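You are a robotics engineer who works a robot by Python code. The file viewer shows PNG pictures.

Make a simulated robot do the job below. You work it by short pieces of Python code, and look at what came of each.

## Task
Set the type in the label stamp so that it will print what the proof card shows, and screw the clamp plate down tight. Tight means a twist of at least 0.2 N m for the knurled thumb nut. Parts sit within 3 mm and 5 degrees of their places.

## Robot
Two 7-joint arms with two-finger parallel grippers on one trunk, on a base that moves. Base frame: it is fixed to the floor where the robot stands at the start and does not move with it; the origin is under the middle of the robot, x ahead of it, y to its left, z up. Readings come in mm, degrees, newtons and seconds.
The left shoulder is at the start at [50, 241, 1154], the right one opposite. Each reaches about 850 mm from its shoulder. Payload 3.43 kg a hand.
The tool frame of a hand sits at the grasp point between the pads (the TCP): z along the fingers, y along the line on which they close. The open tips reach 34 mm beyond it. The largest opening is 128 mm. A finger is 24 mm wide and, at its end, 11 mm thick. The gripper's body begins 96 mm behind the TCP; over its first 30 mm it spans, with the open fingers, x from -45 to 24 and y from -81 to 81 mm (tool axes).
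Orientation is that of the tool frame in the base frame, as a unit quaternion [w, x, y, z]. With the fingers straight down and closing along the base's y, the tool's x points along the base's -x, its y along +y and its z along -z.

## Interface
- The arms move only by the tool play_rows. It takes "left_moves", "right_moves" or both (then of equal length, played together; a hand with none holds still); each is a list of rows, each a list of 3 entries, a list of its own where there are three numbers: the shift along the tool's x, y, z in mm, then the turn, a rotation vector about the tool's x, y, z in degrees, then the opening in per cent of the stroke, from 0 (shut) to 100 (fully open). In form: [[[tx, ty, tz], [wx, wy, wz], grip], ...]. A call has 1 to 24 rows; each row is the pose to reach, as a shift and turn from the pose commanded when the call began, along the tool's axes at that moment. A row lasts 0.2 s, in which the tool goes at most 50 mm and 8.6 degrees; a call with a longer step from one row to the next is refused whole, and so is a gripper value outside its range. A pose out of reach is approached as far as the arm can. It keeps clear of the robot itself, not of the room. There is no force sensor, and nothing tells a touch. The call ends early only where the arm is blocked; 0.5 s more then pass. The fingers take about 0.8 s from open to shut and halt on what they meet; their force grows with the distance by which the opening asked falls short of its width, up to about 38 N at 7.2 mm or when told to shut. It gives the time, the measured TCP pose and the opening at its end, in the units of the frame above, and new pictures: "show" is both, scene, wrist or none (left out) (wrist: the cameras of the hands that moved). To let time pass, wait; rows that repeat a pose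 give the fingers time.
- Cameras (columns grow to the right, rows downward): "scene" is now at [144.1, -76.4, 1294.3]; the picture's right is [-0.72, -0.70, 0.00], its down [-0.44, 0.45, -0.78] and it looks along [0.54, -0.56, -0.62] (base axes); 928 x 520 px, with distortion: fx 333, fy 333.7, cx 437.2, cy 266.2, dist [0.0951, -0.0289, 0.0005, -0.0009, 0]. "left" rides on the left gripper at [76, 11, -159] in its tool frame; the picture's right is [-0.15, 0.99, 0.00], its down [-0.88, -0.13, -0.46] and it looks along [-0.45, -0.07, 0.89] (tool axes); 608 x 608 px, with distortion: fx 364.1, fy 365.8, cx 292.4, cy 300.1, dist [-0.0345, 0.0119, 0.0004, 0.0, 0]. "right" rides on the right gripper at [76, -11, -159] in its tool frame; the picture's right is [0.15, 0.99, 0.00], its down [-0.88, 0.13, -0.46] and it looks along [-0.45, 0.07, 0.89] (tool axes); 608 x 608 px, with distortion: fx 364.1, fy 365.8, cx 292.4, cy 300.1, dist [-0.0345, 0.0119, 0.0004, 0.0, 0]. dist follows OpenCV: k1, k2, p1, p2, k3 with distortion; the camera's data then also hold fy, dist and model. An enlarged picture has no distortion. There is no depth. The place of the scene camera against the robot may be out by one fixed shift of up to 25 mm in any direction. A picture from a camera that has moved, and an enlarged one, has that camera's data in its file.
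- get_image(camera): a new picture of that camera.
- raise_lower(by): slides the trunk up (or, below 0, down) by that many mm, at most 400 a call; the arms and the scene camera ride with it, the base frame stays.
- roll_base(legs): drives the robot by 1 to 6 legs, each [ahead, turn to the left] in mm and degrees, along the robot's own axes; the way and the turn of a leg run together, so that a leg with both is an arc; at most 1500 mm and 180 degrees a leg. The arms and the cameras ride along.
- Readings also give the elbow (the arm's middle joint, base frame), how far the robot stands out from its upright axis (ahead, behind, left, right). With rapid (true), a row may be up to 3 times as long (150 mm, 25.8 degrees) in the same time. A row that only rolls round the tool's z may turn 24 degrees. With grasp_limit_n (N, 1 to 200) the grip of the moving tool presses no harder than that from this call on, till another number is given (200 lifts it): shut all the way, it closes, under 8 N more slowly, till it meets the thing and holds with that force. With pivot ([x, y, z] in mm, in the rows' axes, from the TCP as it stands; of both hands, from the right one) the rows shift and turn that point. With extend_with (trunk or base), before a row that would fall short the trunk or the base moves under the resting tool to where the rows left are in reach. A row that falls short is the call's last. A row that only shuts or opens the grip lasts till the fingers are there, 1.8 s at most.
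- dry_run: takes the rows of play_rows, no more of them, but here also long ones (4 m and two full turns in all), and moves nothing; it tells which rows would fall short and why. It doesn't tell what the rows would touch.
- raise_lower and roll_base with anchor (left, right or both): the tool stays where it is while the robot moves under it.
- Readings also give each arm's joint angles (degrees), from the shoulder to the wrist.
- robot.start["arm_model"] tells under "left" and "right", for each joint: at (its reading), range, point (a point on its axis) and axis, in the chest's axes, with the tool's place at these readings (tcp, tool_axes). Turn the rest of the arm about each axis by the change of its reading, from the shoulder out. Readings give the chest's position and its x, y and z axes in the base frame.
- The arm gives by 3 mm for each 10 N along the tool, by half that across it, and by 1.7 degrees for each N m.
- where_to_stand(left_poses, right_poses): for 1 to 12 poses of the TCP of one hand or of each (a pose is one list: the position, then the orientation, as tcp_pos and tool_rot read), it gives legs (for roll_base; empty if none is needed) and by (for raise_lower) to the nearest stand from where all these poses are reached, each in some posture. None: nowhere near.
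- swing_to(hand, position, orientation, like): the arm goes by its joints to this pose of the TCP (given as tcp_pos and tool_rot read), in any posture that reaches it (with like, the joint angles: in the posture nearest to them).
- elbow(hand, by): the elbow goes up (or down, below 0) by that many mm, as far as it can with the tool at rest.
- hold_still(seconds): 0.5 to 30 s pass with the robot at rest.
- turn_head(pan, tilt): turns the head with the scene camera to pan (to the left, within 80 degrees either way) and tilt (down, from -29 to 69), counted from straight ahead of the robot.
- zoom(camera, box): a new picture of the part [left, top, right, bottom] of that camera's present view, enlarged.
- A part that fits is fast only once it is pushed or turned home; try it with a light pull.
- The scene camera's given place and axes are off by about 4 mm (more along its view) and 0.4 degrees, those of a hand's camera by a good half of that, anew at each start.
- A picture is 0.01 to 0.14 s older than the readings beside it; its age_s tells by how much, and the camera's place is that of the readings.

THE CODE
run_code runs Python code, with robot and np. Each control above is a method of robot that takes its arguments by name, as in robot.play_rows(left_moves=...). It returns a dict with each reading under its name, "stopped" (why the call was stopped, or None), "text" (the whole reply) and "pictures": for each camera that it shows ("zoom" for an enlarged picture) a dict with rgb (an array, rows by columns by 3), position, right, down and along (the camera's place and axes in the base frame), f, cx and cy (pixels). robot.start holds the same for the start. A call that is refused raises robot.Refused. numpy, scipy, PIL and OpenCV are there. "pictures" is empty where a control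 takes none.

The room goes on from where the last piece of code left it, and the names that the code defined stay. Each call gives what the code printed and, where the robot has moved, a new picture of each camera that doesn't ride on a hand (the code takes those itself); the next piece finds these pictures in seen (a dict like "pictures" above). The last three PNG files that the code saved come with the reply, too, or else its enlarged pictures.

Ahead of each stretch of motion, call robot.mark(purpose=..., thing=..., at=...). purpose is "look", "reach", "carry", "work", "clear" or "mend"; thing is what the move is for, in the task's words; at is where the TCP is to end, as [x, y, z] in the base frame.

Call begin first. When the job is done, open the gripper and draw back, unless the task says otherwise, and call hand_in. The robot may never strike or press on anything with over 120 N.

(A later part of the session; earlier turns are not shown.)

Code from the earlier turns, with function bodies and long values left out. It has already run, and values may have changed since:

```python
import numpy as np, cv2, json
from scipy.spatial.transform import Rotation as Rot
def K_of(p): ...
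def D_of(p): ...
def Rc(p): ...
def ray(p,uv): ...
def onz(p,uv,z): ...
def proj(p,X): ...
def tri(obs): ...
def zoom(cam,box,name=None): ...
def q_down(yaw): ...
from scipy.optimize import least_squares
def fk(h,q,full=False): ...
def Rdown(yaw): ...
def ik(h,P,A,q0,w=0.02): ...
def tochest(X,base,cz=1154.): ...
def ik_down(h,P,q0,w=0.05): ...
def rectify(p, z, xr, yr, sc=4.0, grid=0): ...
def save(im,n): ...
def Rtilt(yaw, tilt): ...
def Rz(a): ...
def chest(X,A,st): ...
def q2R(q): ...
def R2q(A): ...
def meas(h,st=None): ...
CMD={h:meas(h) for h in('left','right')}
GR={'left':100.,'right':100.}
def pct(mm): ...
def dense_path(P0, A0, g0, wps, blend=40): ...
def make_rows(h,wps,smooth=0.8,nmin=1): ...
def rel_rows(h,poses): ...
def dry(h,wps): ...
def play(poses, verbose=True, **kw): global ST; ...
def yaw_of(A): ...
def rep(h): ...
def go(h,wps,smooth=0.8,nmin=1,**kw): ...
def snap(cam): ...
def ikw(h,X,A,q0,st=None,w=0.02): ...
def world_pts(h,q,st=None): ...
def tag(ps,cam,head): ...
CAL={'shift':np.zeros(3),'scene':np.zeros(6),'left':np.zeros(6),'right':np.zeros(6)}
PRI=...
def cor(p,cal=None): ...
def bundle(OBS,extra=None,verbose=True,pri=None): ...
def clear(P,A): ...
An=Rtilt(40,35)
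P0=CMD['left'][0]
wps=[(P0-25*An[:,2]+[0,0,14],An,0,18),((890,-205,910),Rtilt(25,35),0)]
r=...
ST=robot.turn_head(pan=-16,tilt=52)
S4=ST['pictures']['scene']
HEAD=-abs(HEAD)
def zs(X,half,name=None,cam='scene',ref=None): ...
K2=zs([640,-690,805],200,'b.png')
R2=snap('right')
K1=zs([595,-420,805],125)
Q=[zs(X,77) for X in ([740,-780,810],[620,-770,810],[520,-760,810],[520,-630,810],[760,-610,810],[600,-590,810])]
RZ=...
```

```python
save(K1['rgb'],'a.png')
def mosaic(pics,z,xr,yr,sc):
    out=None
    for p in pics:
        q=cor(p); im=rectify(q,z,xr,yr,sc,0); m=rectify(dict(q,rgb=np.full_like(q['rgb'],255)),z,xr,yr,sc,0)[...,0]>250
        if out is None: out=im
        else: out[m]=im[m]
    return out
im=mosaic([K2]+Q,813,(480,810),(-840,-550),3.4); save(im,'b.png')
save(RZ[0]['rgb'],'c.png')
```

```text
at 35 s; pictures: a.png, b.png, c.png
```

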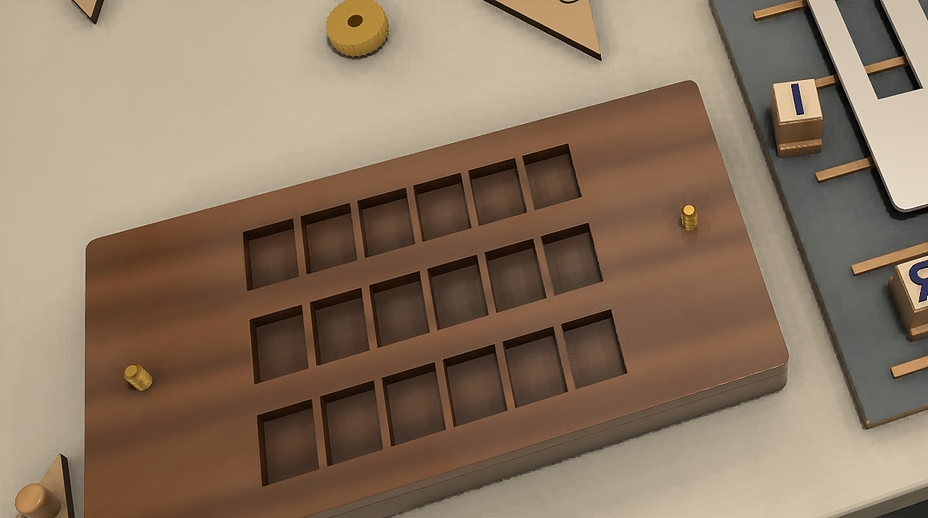

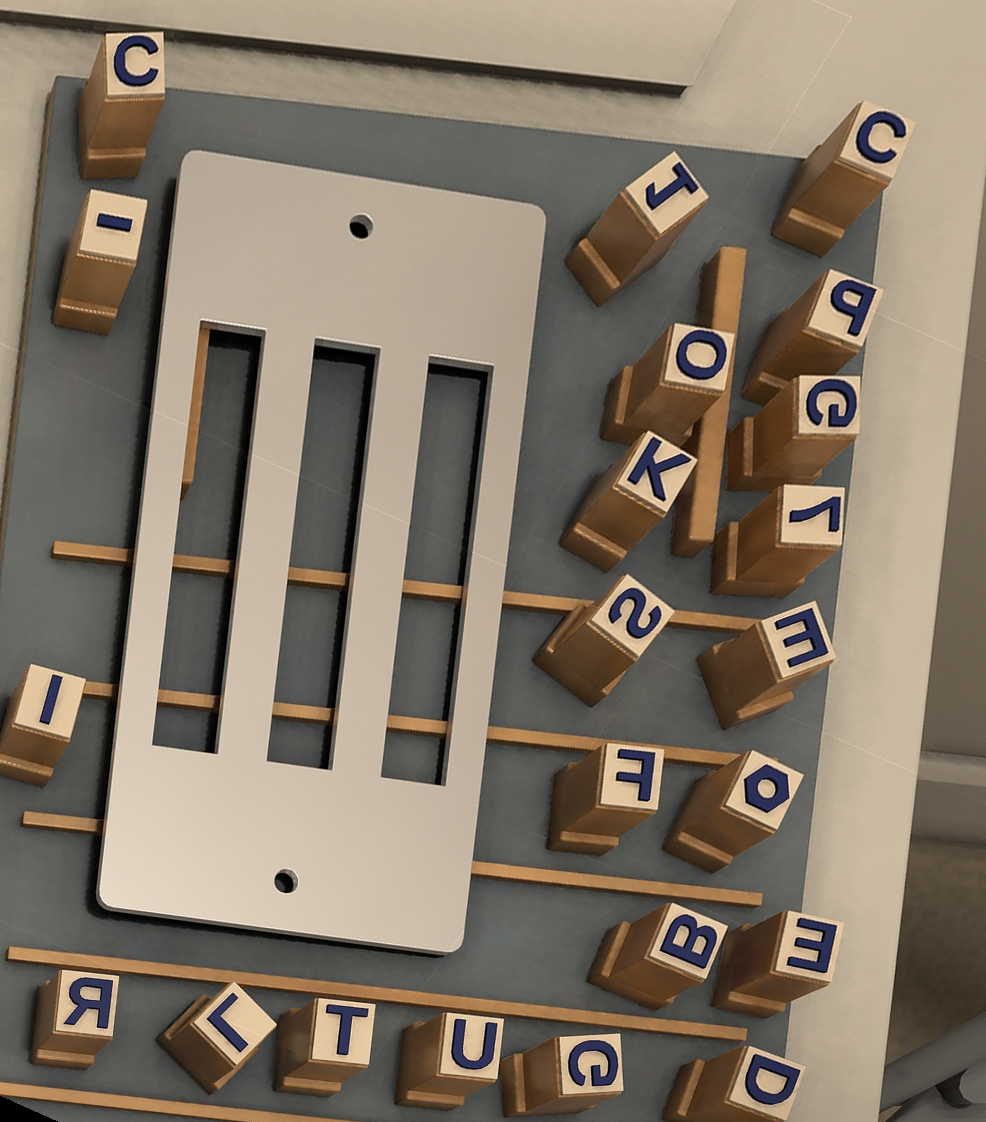

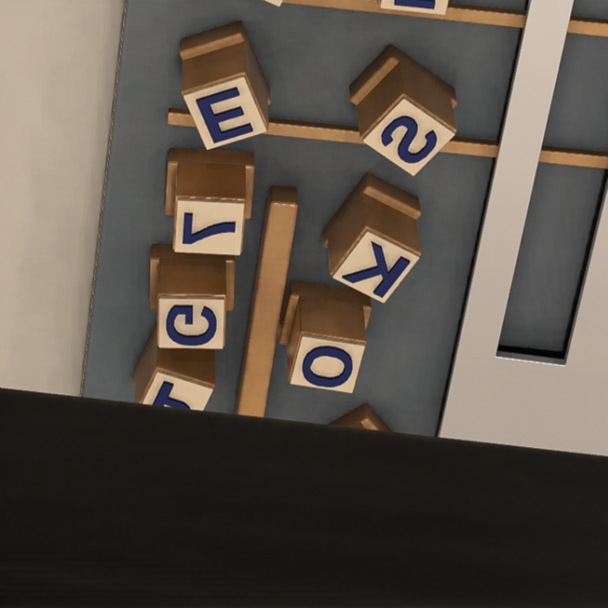

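```python
from scipy.ndimage import map_coordinates, gaussian_filter
def gray(p):
    if 'g' not in p: p['g']=gaussian_filter(np.log(p['rgb'].astype(float)@[.5,.35,.15]+8),0.9)
    return p['g']
def fproj(q,X):
    c=(np.asarray(X,float).reshape(-1,3)-q['position'])@np.stack([q['right'],q['down'],q['along']],1); x=c[:,0]/c[:,2];y=c[:,1]/c[:,2]
    if 'dist' in q:
        d=q['dist']; r2=x*x+y*y; k=1+d[0]*r2+d[1]*r2*r2
        x,y=x*k+2*d[2]*x*y+d[3]*(r2+2*x*x),y*k+d[2]*(r2+2*y*y)+2*d[3]*x*y
    return np.c_[q['f']*x+q['cx'],q.get('fy',q['f'])*y+q['cy']]
def rect_pts(c,yaw,hx,hy,n=6,inset=0.8):
    # sample points on a level rectangle's edges, with outward normals; local x = letter's up
    t=np.linspace(-inset,inset,n); o=np.ones(n); z=np.zeros(n)
    L=np.concatenate([np.c_[hx*o,hy*t,z],np.c_[-hx*o,hy*t,z],np.c_[hx*t,hy*o,z],np.c_[hx*t,-hy*o,z]])
    N=np.repeat([[1,0,0],[-1,0,0],[0,1,0],[0,-1,0]],n,0); T_=np.repeat([[0,1,0],[0,1,0],[1,0,0],[1,0,0]],n,0)
    a=np.radians(yaw); G=np.array([[np.cos(a),-np.sin(a),0],[np.sin(a),np.cos(a),0],[0,0,1]])
    return np.asarray(c)+L@G.T,N@G.T,T_@G.T
def find_edges(p,q,X,N,T_,pol,rng_mm,thr=0.03,mask=None):
    u=fproj(q,X); t=fproj(q,X+T_*0.5)-u; t/=np.linalg.norm(t,axis=1,keepdims=True); n=np.c_[-t[:,1],t[:,0]]
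    dn=fproj(q,X+N)-u; sgn=(dn*n).sum(1); n*=np.sign(sgn)[:,None]; pxmm=np.abs(sgn)
    g=gray(p); H,W=g.shape; R_=max(3.,float(np.median(pxmm))*rng_mm); ss=np.arange(-R_-1,R_+1.01,0.5)
    prof=0
    for k in (-1.5,0,1.5):
        S=u[:,None]+n[:,None]*ss[None,:,None]+k*t[:,None]; prof=prof+map_coordinates(g,[S[...,1],S[...,0]],order=1,mode='nearest')/3
    d=(prof[:,2:]-prof[:,:-2])*np.reshape(pol,(-1,1)); sc=ss[1:-1]
    dw=d*np.exp(-0.5*(sc/R_)**2); i=np.clip(dw.argmax(1),1,len(sc)-2); r_=np.arange(len(u))
    a_,b_,c_=d[r_,i-1],d[r_,i],d[r_,i+1]; den=a_-2*b_+c_; sub=np.where(den<-1e-9,0.5*(a_-c_)/np.where(den<-1e-9,den,-1),0).clip(-1,1)*0.5
    e=u+n*(sc[i]+sub)[:,None]; ok=(b_>thr)&(u[:,0]>4)&(u[:,0]<W-5)&(u[:,1]>4)&(u[:,1]<H-5)&(i>1)&(i<len(sc)-2)
    if mask is not None: ok&=mask
    return e,n,ok,pxmm
def pocket_c(b,r_,c_):  # row 0 = far line, col 0 = first letter (at the right as seen from the robot)
    return np.array(b[:3])+Rz(b[3])@[(1-r_)*b[4],(c_-2.5)*b[5],0]
def block_pts(b,cells=None):
    o=[rect_pts(pocket_c(b,r_,c_),b[3],b[6]/2,b[7]/2,4,0.7) for r_,c_ in (cells or [(i,j) for i in range(3) for j in range(6)])]
    return [np.concatenate([x[k] for x in o]) for k in range(3)]
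def show(p,q,Xs,name,cols=None,e=None):
    im=p['rgb'].copy()
    for k,X in enumerate(Xs):
        for u in fproj(q,X): cv2.circle(im,(int(round(u[0]*8)),int(round(u[1]*8))),10,[(0,255,0),(255,0,0),(0,255,255),(255,255,0)][k%4],-1,cv2.LINE_AA,3)
    if name: save(im,name)
    return im
for k,o in {'FL':[(K1,(243,232)),(RZ[3],(443,421))],'NL':[(K1,(262,487)),(RZ[3],(566,196))],'NR':[(K1,(627,373)),(RZ[3],(224,156))],'studR':[(K1,(689,211)),(RZ[3],(89,282))]}.items():
    print(k,tri([(cor(p),uv) for p,uv in o]))
print(onz(cor(K1),[(243,232),(262,487),(627,373),(569,144)],803).round(1))
print(onz(cor(RZ[3]),[(443,421),(566,196),(224,156)],803).round(1))
```

```text
FL (array([ 651.4722558 , -345.60028212,  791.86887436]), [2.0, 2.0])
NL (array([ 552.6322972 , -334.54915386,  791.93865236]), [2.76, 2.76])
NR (array([ 537.15896195, -464.24146276,  793.6847347 ]), [2.25, 2.25])
studR (array([ 582.00806871, -507.56909472,  805.99267457]), [2.21, 2.21])
[[ 642.4 -347.9  803. ]
 [ 545.4 -336.9  803. ]
 [ 531.4 -463.4  803. ]
 [ 627.9 -474.6  803. ]]
[[ 646.4 -354.8  803. ]
 [ 550.4 -344.1  803. ]
 [ 535.5 -470.1  803. ]]
at 35 s; pictures: none, as the robot has not moved
```

```python
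mz={'C1':(135,62),'-':(115,222),'I':(52,698),'R':(88,1002),'L':(235,1020),'T':(345,1030),'U':(474,1045),'G2':(592,1065),'D':(770,1083),'B':(690,940),'E2':(812,945),'F':(634,774),'hex':(768,788),'S':(633,612),'E1':(798,637),'K':(658,472),'7':(814,515),'O':(700,352),'G1':(830,404),'P':(850,302),'1':(670,188),'C2':(880,137)}
ax={'C1':-2,'-':-7,'I':-13,'R':-7,'L':43,'T':-5,'U':-7,'G2':95,'D':72,'B':62,'E2':-8,'F':-5,'hex':-30,'S':52,'E1':23,'K':-30,'7':89,'O':82,'G1':89,'P':-21,'1':-42,'C2':-24}
PC={k:np.array([810-v[1]/3.4,-550-v[0]/3.4,ax[k]]) for k,v in mz.items()}
CAL['s4']=np.zeros(6)
def cor(p,cal=None):
    cal=cal or CAL; c=cal[p['cam']]
    if 'M0' not in p: p['M0']=Rc(p)
    M=p['M0']; pos=np.array(p['position'],float)+M@c[:3]
    if p['cam']=='scene': pos=pos+Rz(p['head'])@cal['shift']
    M=M@Rot.from_rotvec(np.radians(c[3:6])).as_matrix()
    if p.get('stand')=='s0':
        d=cal['s0']; G=Rz(d[2]); pos=G@pos+[d[0],d[1],0]; M=G@M
    elif p.get('stand') in cal:
        d=cal[p['stand']]; pos=pos+d[:3]; M=Rot.from_rotvec(np.radians(d[3:])).as_matrix()@M
    q=dict(p); q.update(position=pos,right=M[:,0],down=M[:,1],along=M[:,2]); return q
for p in [S4,K1,K2]+Q: p['stand']='s4'
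im=[show(p,cor(p),[np.concatenate([rect_pts([v[0],v[1],813],v[2],9.2,9.2)[0] for v in PC.values()])],n) for p,n in ((Q[1],'a.png'),(RZ[1],'b.png'),(RZ[2],'c.png'))]
```

```text
at 35 s; pictures: a.png, b.png, c.png
```

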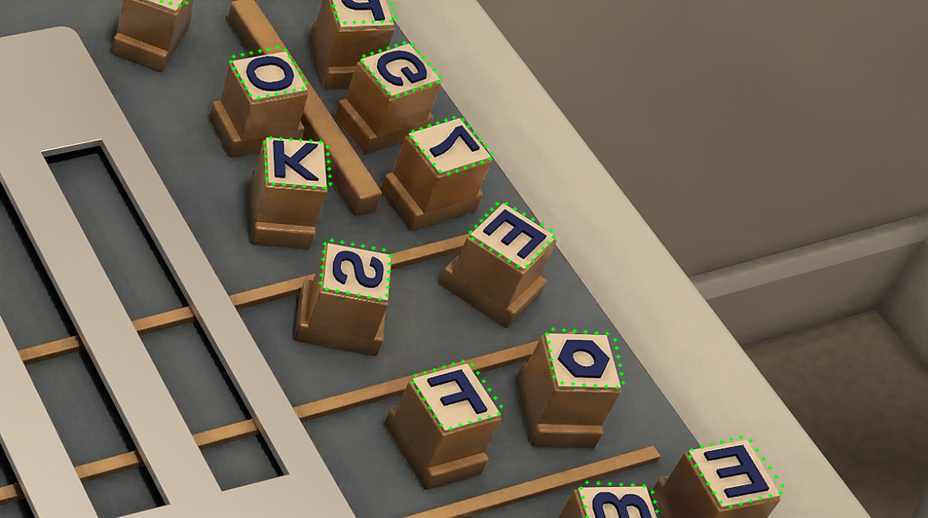

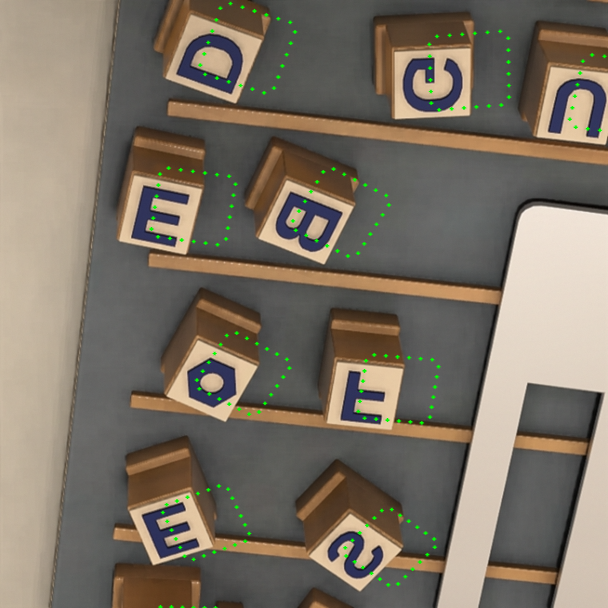

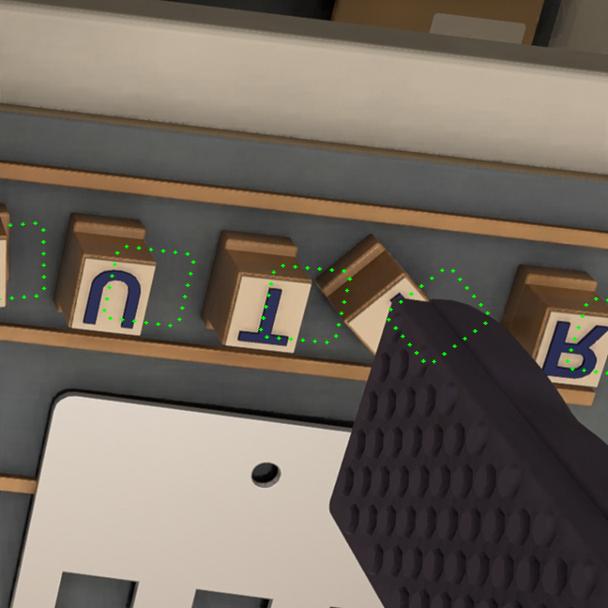

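```python
import time
M_={'s4':np.array([2.5,-10,0,0,0,0.]),'right':np.zeros(6),'blk':np.array([591,-414,803,-6.5,36.5,21.7,23.8,19.2]),'face':np.array([813,18.,18.])}
for k,v in PC.items(): M_['p_'+k]=v+[2.5,-10,0]
M_['blk'][:2]=onz(cor(R2),[proj(cor(R2),onz(cor(RZ[3]),[(335,300)],803))[0]],803)[0,:2]
A_=onz(cor(RZ[3]),[(443,421),(224,156)],803); M_['blk'][:2]=A_.mean(0)[:2]; print(M_['blk'])
def geom(M,key):
    if key=='blk': return block_pts(M['blk'])
    if key[0]=='cells': return block_pts(M['blk'],key[1])
    v=M[key]; f=M['face']; return rect_pts([v[0],v[1],f[0]],v[2],f[1]/2,f[2]/2)
def calof(M):
    c=dict(CAL); c.update({k:v for k,v in M.items() if k in('s4','right','left') or k.startswith('n_')}); return c
def rightmask(p,q,X):
    # false where the finger or the gripper body (dark, bluish) covers the picture
    u=fproj(q,X).round().astype(int); H,W=p['rgb'].shape[:2]; u[:,0]=u[:,0].clip(0,W-1);u[:,1]=u[:,1].clip(0,H-1)
    if 'fm' not in p:
        r_=cv2.GaussianBlur(p['rgb'],(0,0),2).astype(float); m=((r_[...,2]>r_[...,1]*1.04)&(r_[...,0]>r_[...,1]*1.0)&(r_[...,2]<r_[...,0]*1.35))|(r_.max(2)<36)&(r_[...,0]<r_[...,1]*1.25)
        m=cv2.morphologyEx(m.astype(np.uint8),cv2.MORPH_OPEN,np.ones((9,9),np.uint8)); p['fm']=cv2.dilate(m,np.ones((21,21),np.uint8))>0
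    return ~p['fm'][u[:,1],u[:,0]]
def edge_fit(M,views,free,pri,rngs=(2.5,1.2,0.6),verbose=True):
    # views: list of (picture,[keys]); pri: key -> (mean, sd)
    M={k:np.array(v,float) for k,v in M.items()}; cut=np.cumsum([0]+[len(M[k]) for k in free])
    for rg in rngs:
        cal=calof(M); data=[]
        for p,keys in views:
            q=cor(p,cal); items=[]
            for key in keys:
                X,N,T_=geom(M,key); pol=1 if (key=='blk' or key[0]=='cells') else -1
                e,n,ok,pxmm=find_edges(p,q,X,N,T_,pol,rg,mask=rightmask(p,q,X) if p['cam']!='scene' else None)
                if ok.sum()>=5: items.append((key,ok,e[ok],n[ok],np.hypot(0.6,0.12*np.median(pxmm))))
            if items: data.append((p,items,np.concatenate([i[2] for i in items]),np.concatenate([i[3] for i in items]),np.concatenate([np.full(len(i[2]),i[4]) for i in items])))
        def f(x):
            Mm=dict(M); Mm.update({k:x[cut[i]:cut[i+1]] for i,k in enumerate(free)}); cal=calof(Mm); res=[]; G={}
            for p,items,e,n,sg in data:
                for i in items:
                    if i[0] not in G: G[i[0]]=geom(Mm,i[0])[0]
                X=np.concatenate([G[i[0]][i[1]] for i in items]); res.append(((fproj(cor(p,cal),X)-e)*n).sum(1)/sg*0.5)
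            for k in free:
                if k in pri: res.append((Mm[k]-pri[k][0])/pri[k][1])
            return np.concatenate(res)
        r=least_squares(f,np.concatenate([M[k] for k in free]),loss='soft_l1',f_scale=0.7,max_nfev=12,x_scale='jac')
        M.update({k:r.x[cut[i]:cut[i+1]] for i,k in enumerate(free)})
    sd=np.sqrt(np.diag(np.linalg.pinv(r.jac.T@r.jac)))
    if verbose:
        print('n',len(r.fun),'median |r|',np.median(np.abs(r.fun)).round(2))
        for i,k in enumerate(free):
            if verbose>1 or not k.startswith('p_'): print(k,M[k].round(2),'sd',sd[cut[i]:cut[i+1]].round(2))
    return M
PK=['p_'+k for k in PC]
VIEWS=[(p,PK) for p in Q]+[(K1,['blk'])]+[(p,PK) for p in RZ[:3]]+[(RZ[3],['blk'])]
PR={'s4':(np.zeros(6),np.array([10,10,10,.4,.4,.4])),'right':(np.zeros(6),PRI['right'])}
for k in PK: PR[k]=(M_[k].copy(),np.array([10,10,10.]))
t=time.time()
M_=edge_fit(M_,VIEWS,['s4','blk','face']+PK,PR,rngs=(3,2,1,.6),verbose=2); print(time.time()-t)
CAL=calof(M_)
for p,n in ((K1,'a.png'),(RZ[1],'b.png'),(RZ[3],'c.png')): show(p,cor(p),[np.concatenate([geom(M_,k)[0] for k in PK+['blk']])],n)
```

```text
[ 590.92390662 -412.47377053  803.           -6.5          36.5
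   21.7          23.8          19.2       ]
n 1900 median |r| 0.09
s4 [ 2.35 -7.09 -2.93 -0.13  0.05 -0.1 ] sd [0.55 2.24 0.5  0.05 0.05 0.02]
blk [ 588.6  -412.28  801.31   -6.41   36.22   21.58   24.72   22.57] sd [1.72 2.41 3.11 0.04 0.23 0.14 0.17 0.18]
face [807.94  18.1   17.06] sd [3.06 0.12 0.11]
p_C1 [ 795.19 -599.26    1.57] sd [3.03 1.24 1.23]
p_- [ 747.53 -592.79  -10.65] sd [2.72 1.28 1.15]
p_I [ 606.86 -573.84  -15.36] sd [1.83 1.39 0.72]
p_R [ 517.65 -584.7    -6.39] sd [1.27 1.33 0.79]
p_L [ 511.53 -628.5    44.79] sd [1.24 1.05 0.68]
p_T [ 509.11 -660.55   -6.35] sd [1.22 0.85 0.49]
p_U [ 504.82 -698.5    -6.36] sd [1.19 0.61 0.5 ]
p_G2 [ 499.45 -733.82   93.22] sd [1.16 0.39 0.54]
p_D [ 493.64 -786.06   69.62] sd [1.12 0.1  0.7 ]
p_B [ 535.86 -762.81   67.05] sd [1.39 0.21 0.55]
p_E2 [ 534.14 -798.62  -12.19] sd [1.38 0.09 0.6 ]
p_F [ 584.47 -746.11   -6.34] sd [1.69 0.31 0.57]
p_hex [ 580.47 -785.33  -26.06] sd [1.67 0.09 0.61]
p_S [ 632.12 -746.5    51.92] sd [1.99 0.31 0.59]
p_E1 [ 625.02 -795.46   20.32] sd [1.95 0.07 0.58]
p_K [ 674.69 -753.72  -30.43] sd [2.26 0.27 0.65]
p_7 [ 661.81 -799.64   86.86] sd [2.18 0.1  0.71]
p_O [ 708.55 -766.15   79.5 ] sd [2.47 0.2  0.71]
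p_G1 [ 694.4  -804.58   89.22] sd [2.39 0.12 0.74]
p_P [ 722.97 -809.55  -21.07] sd [2.57 0.16 0.94]
p_1 [ 757.15 -756.71  -52.98] sd [2.78 0.28 0.89]
p_C2 [ 772.76 -819.11  -22.83] sd [2.89 0.25 1.38]
7.63448429107666
at 35 s; pictures: a.png, b.png, c.png
```

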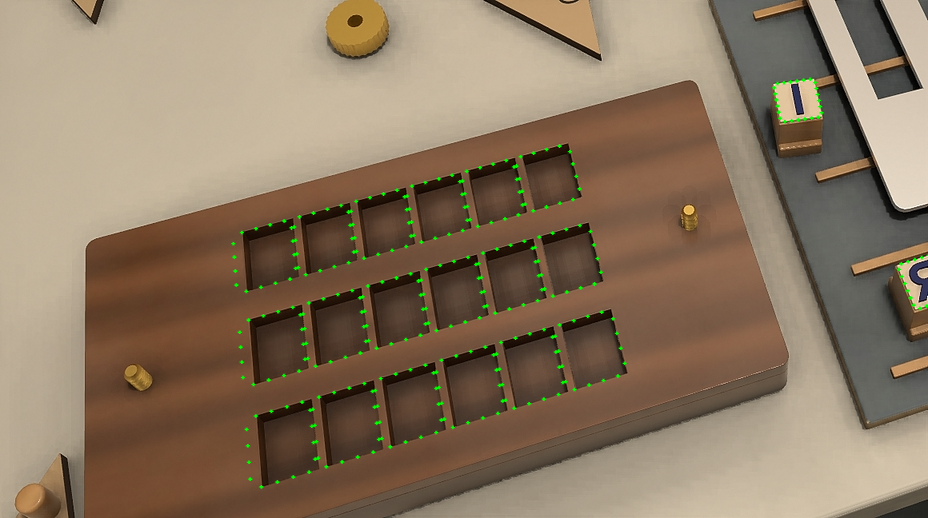

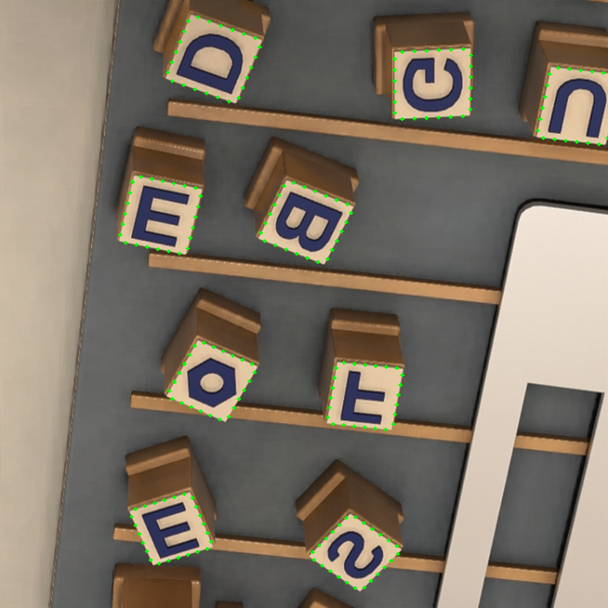

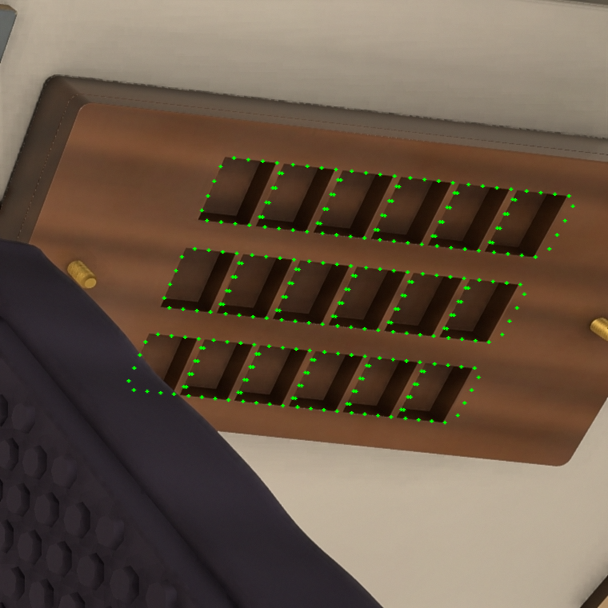

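```python
M_['blk'][7]=18.8; M_['blk'][1]-=1.9
M_=edge_fit(M_,VIEWS,['s4','blk','face']+PK,PR,rngs=(1,.6,.5)); CAL=calof(M_)
show(K1,cor(K1),[geom(M_,'blk')[0]],'a.png')
def patch(p,c,yaw,half=11,sc=7):
    n=int(2*half*sc); u,v=np.meshgrid(np.arange(n),np.arange(n)); L=np.stack([half-v/sc,half-u/sc,0*u],-1).reshape(-1,3)
    uv=fproj(cor(p),np.asarray(c)+L@Rz(yaw).T).reshape(n,n,2).astype(np.float32)
    return cv2.remap(np.ascontiguousarray(p['rgb']),uv[...,0],uv[...,1],cv2.INTER_CUBIC)
def bestpic(X,pics):
    return min(pics,key=lambda p:np.abs((fproj(cor(p),X)[0]-[p['rgb'].shape[1]/2,p['rgb'].shape[0]/2])/[p['rgb'].shape[1],p['rgb'].shape[0]]).max())
UP={'C1':180,'-':0,'I':0,'L':180,'G2':0,'D':0,'B':0,'E2':0,'hex':0,'S':0,'E1':0,'K':180,'7':0,'O':0,'G1':0,'P':0,'1':0,'C2':180}
def sheet():
    T=[]
    for k in UP:
        v=M_['p_'+k]; X=[v[0],v[1],M_['face'][0]]; im=patch(bestpic(X,Q),X,v[2]+UP[k])[:,::-1].copy()
        cv2.putText(im,k,(2,14),0,0.5,(255,0,0),1); T.append(im)
    return np.vstack([np.hstack(T[i*6:i*6+6]) for i in range(3)])
save(sheet(),'b.png')
CARD=zoom('scene',[250,50,490,215],'c.png')
```

```text
n 2013 median |r| 0.1
s4 [ 2.45 -6.98 -3.12 -0.14  0.05 -0.12] sd [0.54 2.24 0.49 0.04 0.05 0.02]
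blk [ 588.45 -414.22  801.24   -6.44   36.22   21.58   24.74   18.69] sd [1.72 2.4  3.11 0.04 0.23 0.14 0.17 0.14]
face [807.93  18.1   17.06] sd [3.06 0.12 0.11]
at 35 s; pictures: a.png, b.png, c.png
```

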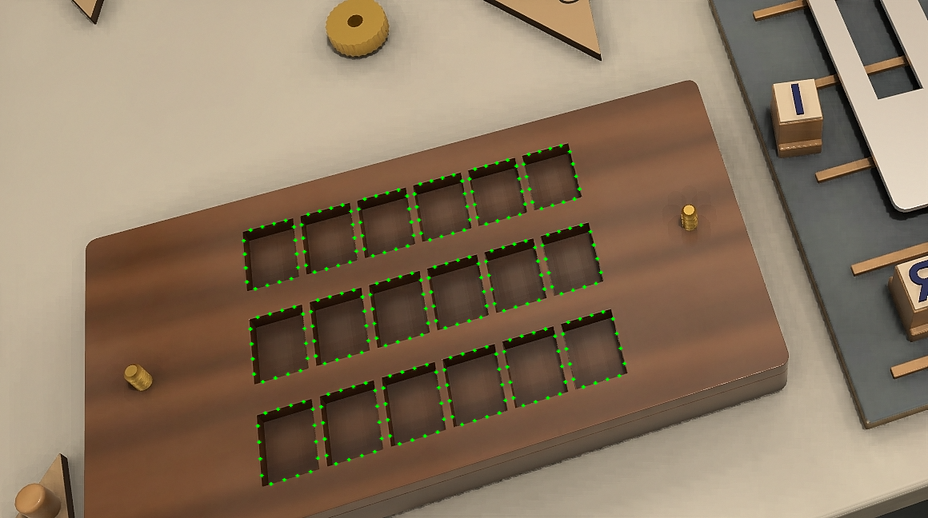

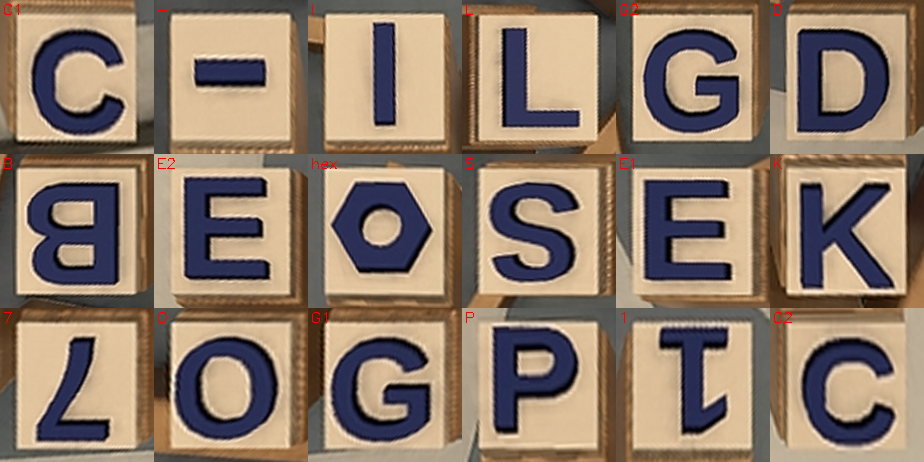

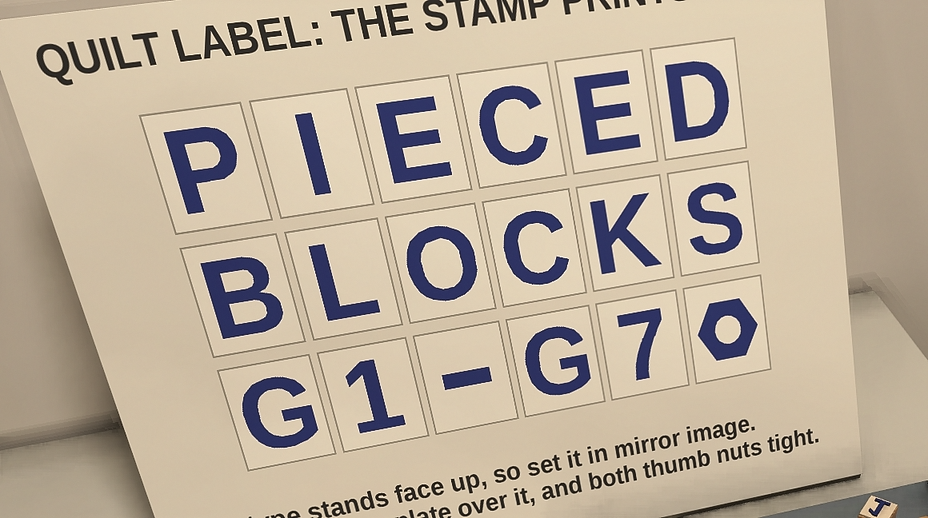

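```python
for k in ('B','7','1'): UP[k]=180
def wrap(a,c=0): return (a-c+180)%360-180+c
def upyaw(k): return M_['p_'+k][2]+UP[k]
def boxpts(c,yaw,x0,x1,y0,y1,n=12):
    t=np.linspace(0,1,n); L=np.concatenate([np.c_[x0+(x1-x0)*t,np.full(n,y0)],np.c_[x0+(x1-x0)*t,np.full(n,y1)],np.c_[np.full(n,x0),y0+(y1-y0)*t],np.c_[np.full(n,x1),y0+(y1-y0)*t]])
    return np.array(c[:2])+L@Rz(yaw)[:2,:2].T
def sdbox(X,c,yaw,hx,hy):
    d=np.abs((X-np.array(c[:2]))@Rz(yaw)[:2,:2])-[hx,hy]; return np.linalg.norm(np.maximum(d,0),axis=1)+np.minimum(d.max(1),0)
def finger_clear(k,others,w=27):
    v=M_['p_'+k]; F=np.concatenate([boxpts(v,v[2],w/2,w/2+11.5,-12,12),boxpts(v,v[2],-w/2-11.5,-w/2,-12,12)])
    return sorted((round(float(sdbox(F,M_['p_'+o],M_['p_'+o][2],9.3,8.8).min()),1),o) for o in others if o!=k)[:2]
qn=np.array([70,35,-60,80,-110,90,0.])
for k in UP:
    v=M_['p_'+k]; P,_=chest([v[0],v[1],826],np.eye(3),ST); q,e,y0,el=ik_down('right',P,qn); y0+=HEAD
    py=wrap(upyaw(k)-90,y0)
    print(k,finger_clear(k,PC),'reach err',round(e,1),'q4',round(q[3]),'yaw(j7=0)',round(y0),'pick yaw',round(py),'j7~',round(py-y0))
for c in ((0,0),(0,5),(2,0),(2,5)):
    X=pocket_c(M_['blk'],*c); P,_=chest(X+[0,0,40],np.eye(3),ST); q,e,y0,el=ik_down('right',P,qn); print(c,X.round(1),q.round(),round(y0+HEAD))
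```

```text
C1 [(11.8, '-'), (132.6, '1')] reach err 0.1 q4 43 yaw(j7=0) -156 pick yaw -268 j7~ -113
- [(12.1, 'C1'), (106.7, 'I')] reach err 0.0 q4 65 yaw(j7=0) -144 pick yaw -101 j7~ 43
I [(51.7, 'R'), (74.1, 'L')] reach err 0.0 q4 105 yaw(j7=0) -120 pick yaw -105 j7~ 14
L [(-2.5, 'T'), (8.4, 'R')] reach err 0.0 q4 128 yaw(j7=0) -115 pick yaw -225 j7~ -110
G2 [(0.2, 'U'), (14.2, 'B')] reach err 0.1 q4 128 yaw(j7=0) -133 pick yaw 3 j7~ 136
D [(10.6, 'B'), (14.9, 'G2')] reach err 0.1 q4 124 yaw(j7=0) -143 pick yaw -20 j7~ 122
B [(-0.2, 'E2'), (10.0, 'D')] reach err 0.1 q4 118 yaw(j7=0) -141 pick yaw -203 j7~ -62
E2 [(7.2, 'D'), (7.7, 'hex')] reach err 0.1 q4 115 yaw(j7=0) -147 pick yaw -102 j7~ 45
hex [(6.7, 'E1'), (10.3, 'E2')] reach err 0.0 q4 107 yaw(j7=0) -148 pick yaw -116 j7~ 32
S [(11.3, 'E1'), (14.8, 'F')] reach err 0.0 q4 97 yaw(j7=0) -146 pick yaw -38 j7~ 108
E1 [(0.5, '7'), (9.2, 'hex')] reach err 0.0 q4 95 yaw(j7=0) -153 pick yaw -70 j7~ 84
K [(-0.5, 'O'), (5.4, 'S')] reach err 0.0 q4 86 yaw(j7=0) -152 pick yaw -300 j7~ -148
7 [(9.8, 'K'), (12.4, 'G1')] reach err 0.0 q4 85 yaw(j7=0) -158 pick yaw -183 j7~ -25
O [(4.8, 'G1'), (5.3, 'P')] reach err 0.0 q4 74 yaw(j7=0) -159 pick yaw -11 j7~ 148
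G1 [(4.4, 'O'), (6.2, 'P')] reach err 0.0 q4 75 yaw(j7=0) -163 pick yaw -1 j7~ 162
P [(-6.2, 'G1'), (14.4, 'O')] reach err 0.0 q4 65 yaw(j7=0) -167 pick yaw -111 j7~ 56
1 [(19.7, 'O'), (24.1, 'C2')] reach err 0.0 q4 57 yaw(j7=0) -165 pick yaw -323 j7~ -158
C2 [(15.3, 'P'), (29.0, '1')] reach err 0.1 q4 41 yaw(j7=0) -178 pick yaw -293 j7~ -114
(0, 0) [ 618.4 -471.9  801.2] [  67.   15.  -76.   96. -112.   99.] -111
(0, 5) [ 630.5 -364.7  801.2] [  69.   -5.  -78.   78. -114.   98.] -110
(2, 0) [ 546.4 -463.8  801.2] [  65.   17.  -79.  111. -112.  101.] -98
(2, 5) [ 558.5 -356.5  801.2] [  67.   -2.  -82.   93. -113.  100.] -96
at 35 s; pictures: none, as the robot has not moved
```

```python
def pick_pose(k,dz,c=-140,dx=0,dy=0):
    v=M_['p_'+k]; y=wrap(upyaw(k)-90,c); A=Rdown(y); return np.array([v[0],v[1],M_['face'][0]+34+dz])+A@[dx,dy,0],A,y
P,A,y=pick_pose('G1',22); print(P,y)
wps=[(P+[-70,0,90],A,pct(40)),(P,A,pct(27),30)]
r=dry('right',wps+[(P-[0,0,36],A,None)])
if 'fall short' not in r['text']:
    robot.mark(purpose='reach',thing='type G',at=[float(v) for v in P-[0,0,36]])
    go('right',wps,smooth=1.5)
    R3=snap('right'); tag([R3],'right',0); save(R3['rgb'],'a.png')
    H1=zs([694,-805,800],75,'b.png',cam='right',ref=R3)
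```

```text
[ 694.39148101 -804.59689896  863.92826785] -0.7804186064644796
12 rows: right hand would fall short: row 12 (row 12: joint 1, 2 at its end (1 is at the shoulder); short by 10.0 mm and 0.0 degrees; another posture of the arm reaches the last pose; with extend_with the robot looks for a place from which the rows are in reach)
at 35 s; pictures: scene
```

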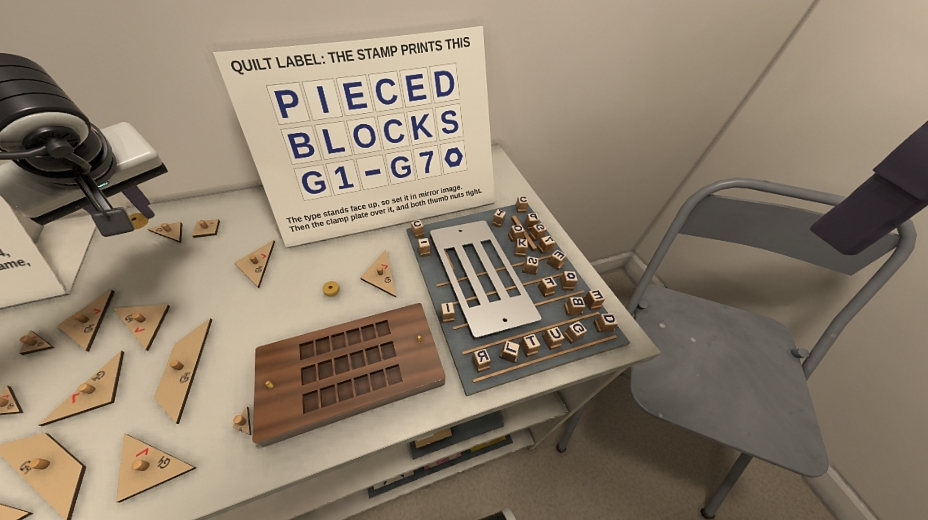

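```python
Ph=P+[-30,0,70]
for q0 in ([70,35,-60,80,-110,90,-160],[90,45,-90,80,-90,85,-160],[100,55,-110,80,-70,80,-160],[50,30,-30,80,-130,95,-160],[110,60,-120,80,-60,75,-160]):
    q,e=ikw('right',Ph,A,q0); print(q.round(),round(e,1),world_pts('right',q)[2][3].round())
qa=np.array(ST['right_joint angles']); qb,e=ikw('right',Ph,A,[85,45,-85,80,-92,86,-160])
for t in np.linspace(0,1,9):
    Pp,Aa,pp=world_pts('right',qa+(qb-qa)*t); print(Pp.round(),Aa[:,2].round(2),pp[3].round())
```

```text
[  71.   51.  -59.   87. -103.  105. -157.] 0.0 [ 389. -899. 1095.]
[  92.   55.  -91.   87.  -89.   92. -155.] 0.0 [ 383. -909. 1161.]
[ 107.   53. -111.   87.  -80.   83. -156.] 0.0 [ 383. -904. 1204.]
[  63.   47.  -45.   87. -111.  112. -159.] 0.0 [ 395. -886. 1064.]
[ 114.   50. -123.   87.  -74.   77. -157.] 0.0 [ 385. -896. 1230.]
[ 394. -796. 1133.] [-0. -0. -1.] [ 141. -921. 1266.]
[ 423. -815. 1114.] [ 0.06  0.12 -0.99] [ 150. -936. 1227.]
[ 455. -829. 1089.] [ 0.09  0.22 -0.97] [ 168. -946. 1192.]
[ 490. -834. 1059.] [ 0.1   0.29 -0.95] [ 195. -952. 1163.]
[ 527. -831. 1027.] [ 0.09  0.32 -0.94] [ 229. -953. 1142.]
[ 563. -822.  996.] [ 0.06  0.31 -0.95] [ 267. -949. 1129.]
[ 599. -811.  968.] [ 0.03  0.25 -0.97] [ 307. -941. 1127.]
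[ 632. -804.  946.] [ 0.    0.15 -0.99] [ 347. -927. 1134.]
[ 664. -805.  934.] [-0.  0. -1.] [ 383. -909. 1150.]
at 35 s; pictures: none, as the robot has not moved
```

```python
robot.mark(purpose='reach',thing='type G',at=[float(v) for v in P-[0,0,36]])
ST=robot.swing_to(hand='right',position=[float(v) for v in Ph],orientation=R2q(A),like=[float(v) for v in qb])
CMD['right']=(Ph.copy(),A.copy()); rep('right')
R3=snap('right'); tag([R3],'right',0)
H0=[zs(X,70,cam='right',ref=R3) for X in ([694,-790,808],[590,-780,808],[600,-600,808])]
GR['right']=pct(27)
wps=[(P,A,pct(27),22)]
r=dry('right',wps+[(P-[0,0,36],A,None)])
if 'fall short' not in r['text']:
    go('right',wps,smooth=1.5)
    R4=snap('right'); tag([R4],'right',0); save(R3['rgb'],'a.png'); save(R4['rgb'],'b.png')
    H1=zs([694,-805,800],80,'c.png',cam='right',ref=R4)
```

```text
right t 37.9 P [ 663.2 -802.7  933.4] dP [-1.2  1.9 -0.5] dR [-0.   -0.23 -0.14] yaw -0.9 open 128.2 q [85.2, 54.4, -81.0, 87.0, -93.2, 94.8, -155.1] cz 1158.4
Traceback (most recent call last):
  File "code45", line 6, in <module>
    H0=[zs(X,70,cam='right',ref=R3) for X in ([694,-790,808],[590,-780,808],[600,-600,808])]
        ~~^^^^^^^^^^^^^^^^^^^^^^^^^
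  File "code35", line 10, in zs
    p=zoom(cam,[uv[0]-half,uv[1]-hv,uv[0]+half,uv[1]+hv],name); tag([p],cam,HEAD); return p
  File "code3", line 26, in zoom
    pp=robot.zoom(camera=cam,box=[int(b) for b in box])['pictures']['zoom']
       ~~~~~~~~~~^^^^^^^^^^^^^^^^^^^^^^^^^^^^^^^^^^^^^^
Refused: 638 is not a number from 0 to 608
at 38 s; pictures: scene, 093_zoom.png, 094_zoom.png
```

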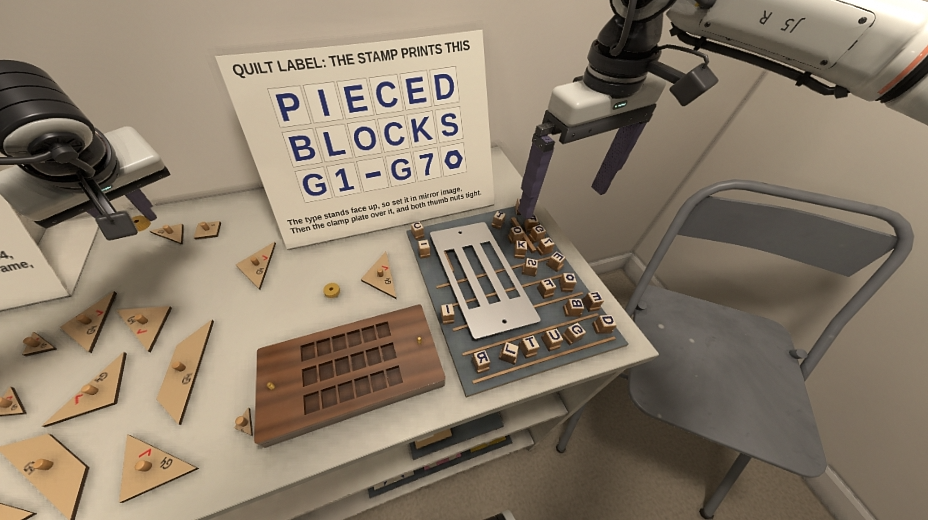

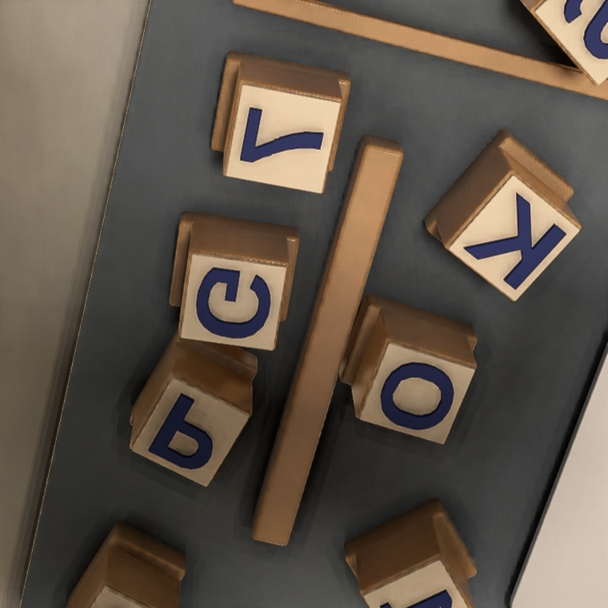

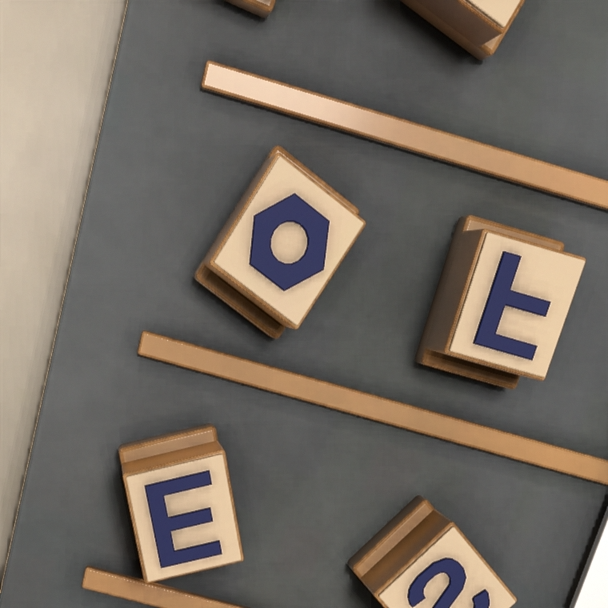

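```python
def zs(X,half,name=None,cam='scene',ref=None):
    ref=ref or S4; H,W=ref['rgb'].shape[:2]
    uv=fproj(cor(ref),[X])[0]; hv=half*518/928 if cam=='scene' else half
    u=np.clip(uv[0],half,W-half); v=np.clip(uv[1],hv,H-hv)
    p=zoom(cam,[u-half,v-hv,u+half,v+hv],name); tag([p],cam,HEAD)
    if cam=='scene': p['stand']='s4'
    return p
H0=[zs(X,70,cam='right',ref=R3) for X in ([694,-790,808],[590,-780,808],[620,-620,808],[760,-790,808],[740,-610,808])]
VIEWS+= [(p,PK) for p in H0]
M_=edge_fit(M_,VIEWS,['s4','right','blk','face']+PK,PR,rngs=(3,1.5,.6),verbose=2); CAL=calof(M_)
for p,n in ((H0[0],'a.png'),(H0[1],'b.png'),(R3,'c.png')): show(p,cor(p),[np.concatenate([geom(M_,k)[0] for k in PK+['blk']])],n)
```

```text
n 2319 median |r| 0.11
s4 [ 4.04 -5.56  0.77  0.07  0.12 -0.25] sd [1.32 1.28 2.31 0.04 0.05 0.07]
right [ 0.23 -0.13 -0.29 -0.15  0.24  0.2 ] sd [1.27 1.33 2.27 0.03 0.03 0.07]
blk [ 589.98 -411.55  804.05   -6.6    36.27   21.66   24.78   18.77] sd [1.2  1.12 2.3  0.08 0.06 0.03 0.07 0.07]
face [810.18  18.08  17.08] sd [2.26 0.03 0.03]
p_C1 [ 796.35 -597.42    1.36] sd [1.28 1.18 1.24]
p_- [ 748.89 -590.79  -11.18] sd [1.26 1.17 0.98]
p_I [ 608.15 -571.57  -15.36] sd [1.25 1.18 0.61]
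p_R [ 518.7  -582.26   -6.53] sd [1.26 1.2  0.79]
p_L [ 512.42 -626.07   44.68] sd [1.28 1.22 0.68]
p_T [ 509.9  -658.12   -6.48] sd [1.29 1.23 0.5 ]
p_U [ 505.48 -696.05   -6.5 ] sd [1.31 1.24 0.51]
p_G2 [ 499.99 -731.32   93.12] sd [1.33 1.26 0.54]
p_D [ 494.02 -783.44   69.48] sd [1.37 1.28 0.69]
p_B [ 536.28 -760.3    66.92] sd [1.35 1.26 0.55]
p_E2 [ 534.42 -796.01  -12.34] sd [1.37 1.28 0.6 ]
p_F [ 584.95 -743.68   -6.51] sd [1.34 1.25 0.48]
p_hex [ 580.78 -782.77  -26.13] sd [1.36 1.26 0.5 ]
p_S [ 632.52 -744.09   51.9 ] sd [1.34 1.24 0.54]
p_E1 [ 625.24 -792.98   20.16] sd [1.37 1.26 0.51]
p_K [ 675.09 -751.43  -30.65] sd [1.34 1.24 0.52]
p_7 [ 661.95 -797.22   86.73] sd [1.37 1.26 0.54]
p_O [ 708.82 -763.89   79.2 ] sd [1.35 1.24 0.51]
p_G1 [ 694.48 -802.2    89.  ] sd [1.38 1.26 0.61]
p_P [ 722.95 -807.3   -21.51] sd [1.38 1.27 0.69]
p_1 [ 757.47 -754.62  -53.26] sd [1.35 1.24 0.58]
p_C2 [ 772.72 -817.01  -23.17] sd [1.4  1.27 1.  ]
at 38 s; pictures: a.png, b.png, c.png
```

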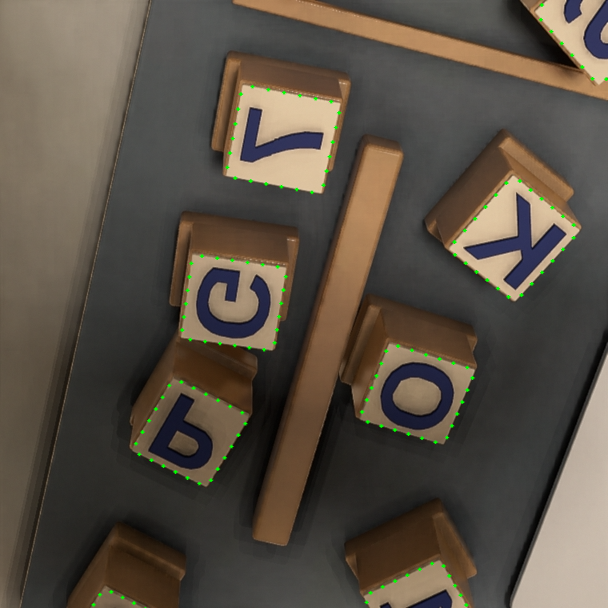

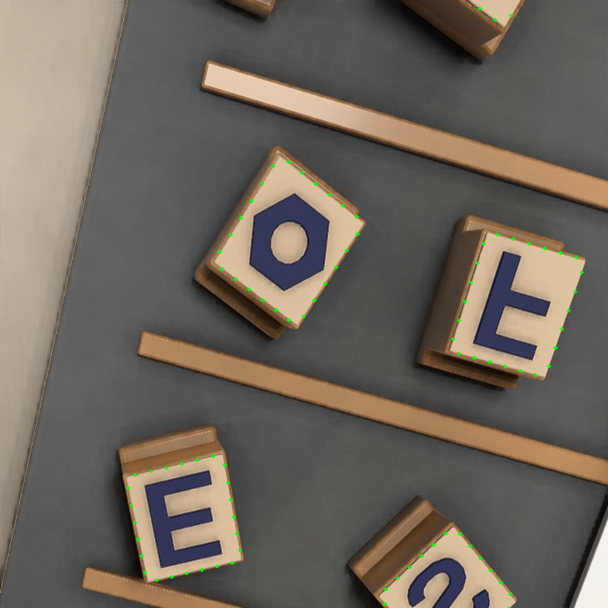

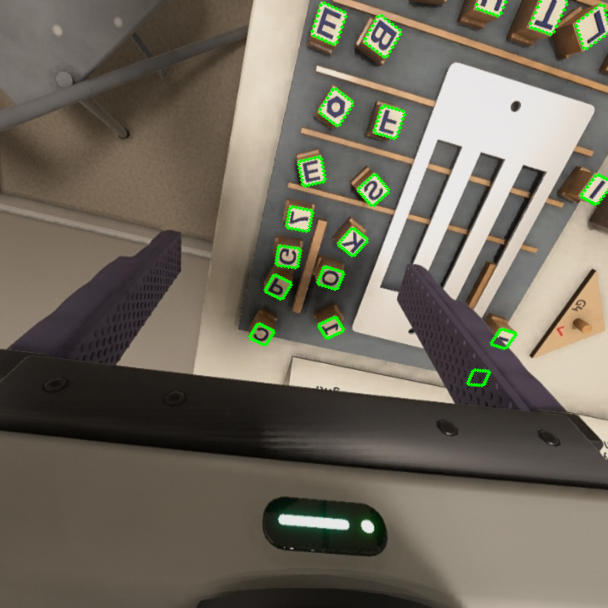

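```python
def err(h):
    P,A=meas(h); return P-CMD[h][0], A@CMD[h][1].T
def aim(h,P,A,k=1.0):
    dP,dR=err(h); return np.array(P)-k*dP, Rot.from_rotvec(-k*Rot.from_matrix(dR).as_rotvec()).as_matrix()@A
P,A,y=pick_pose('G1',15)
Pc_,Ac_=aim('right',P,A,0.7)
GR['right']=pct(27)
wps=[(Pc_,Ac_,pct(27),22)]
r=dry('right',wps+[(P-[0,0,30],A,None)])
if 'fall short' not in r['text']:
    go('right',wps,smooth=1.5); print('to target',(meas('right')[0]-P).round(1))
    R4=snap('right'); tag([R4],'right',0)
    H1=zs([694,-803,810],70,cam='right',ref=R4)
    Pm,Am=meas('right'); w=ST['right_opening']/2
    show(H1,cor(H1),[np.concatenate([geom(M_,k)[0] for k in PK]),[Pm+Am@[x,yy,34] for x in(-12,0,12) for yy in(-w,w)]],'a.png')
    SS=snap('scene'); tag([SS],'scene',HEAD); SS['stand']='s4'
    H2=zs([694,-803,820],77,ref=SS); show(H2,cor(H2),[np.concatenate([geom(M_,k)[0] for k in PK]),[Pm+Am@[x,yy,34] for x in(-12,0,12) for yy in(-w-11,-w,w,w+11)]],'b.png')
```

```text
6 rows: every row is in reach
right t 39.6 P [ 695.5 -803.7  860.3] dP [ 0.2 -0.2  0.8] dR [ 0.11 -0.05  0.22] yaw -0.7 open 27.5 q [78.6, 48.1, -83.3, 76.6, -96.9, 86.6, -159.0] cz 1158.4
to target [ 1.  -1.5  1.1]
at 40 s; pictures: scene, a.png, b.png
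```

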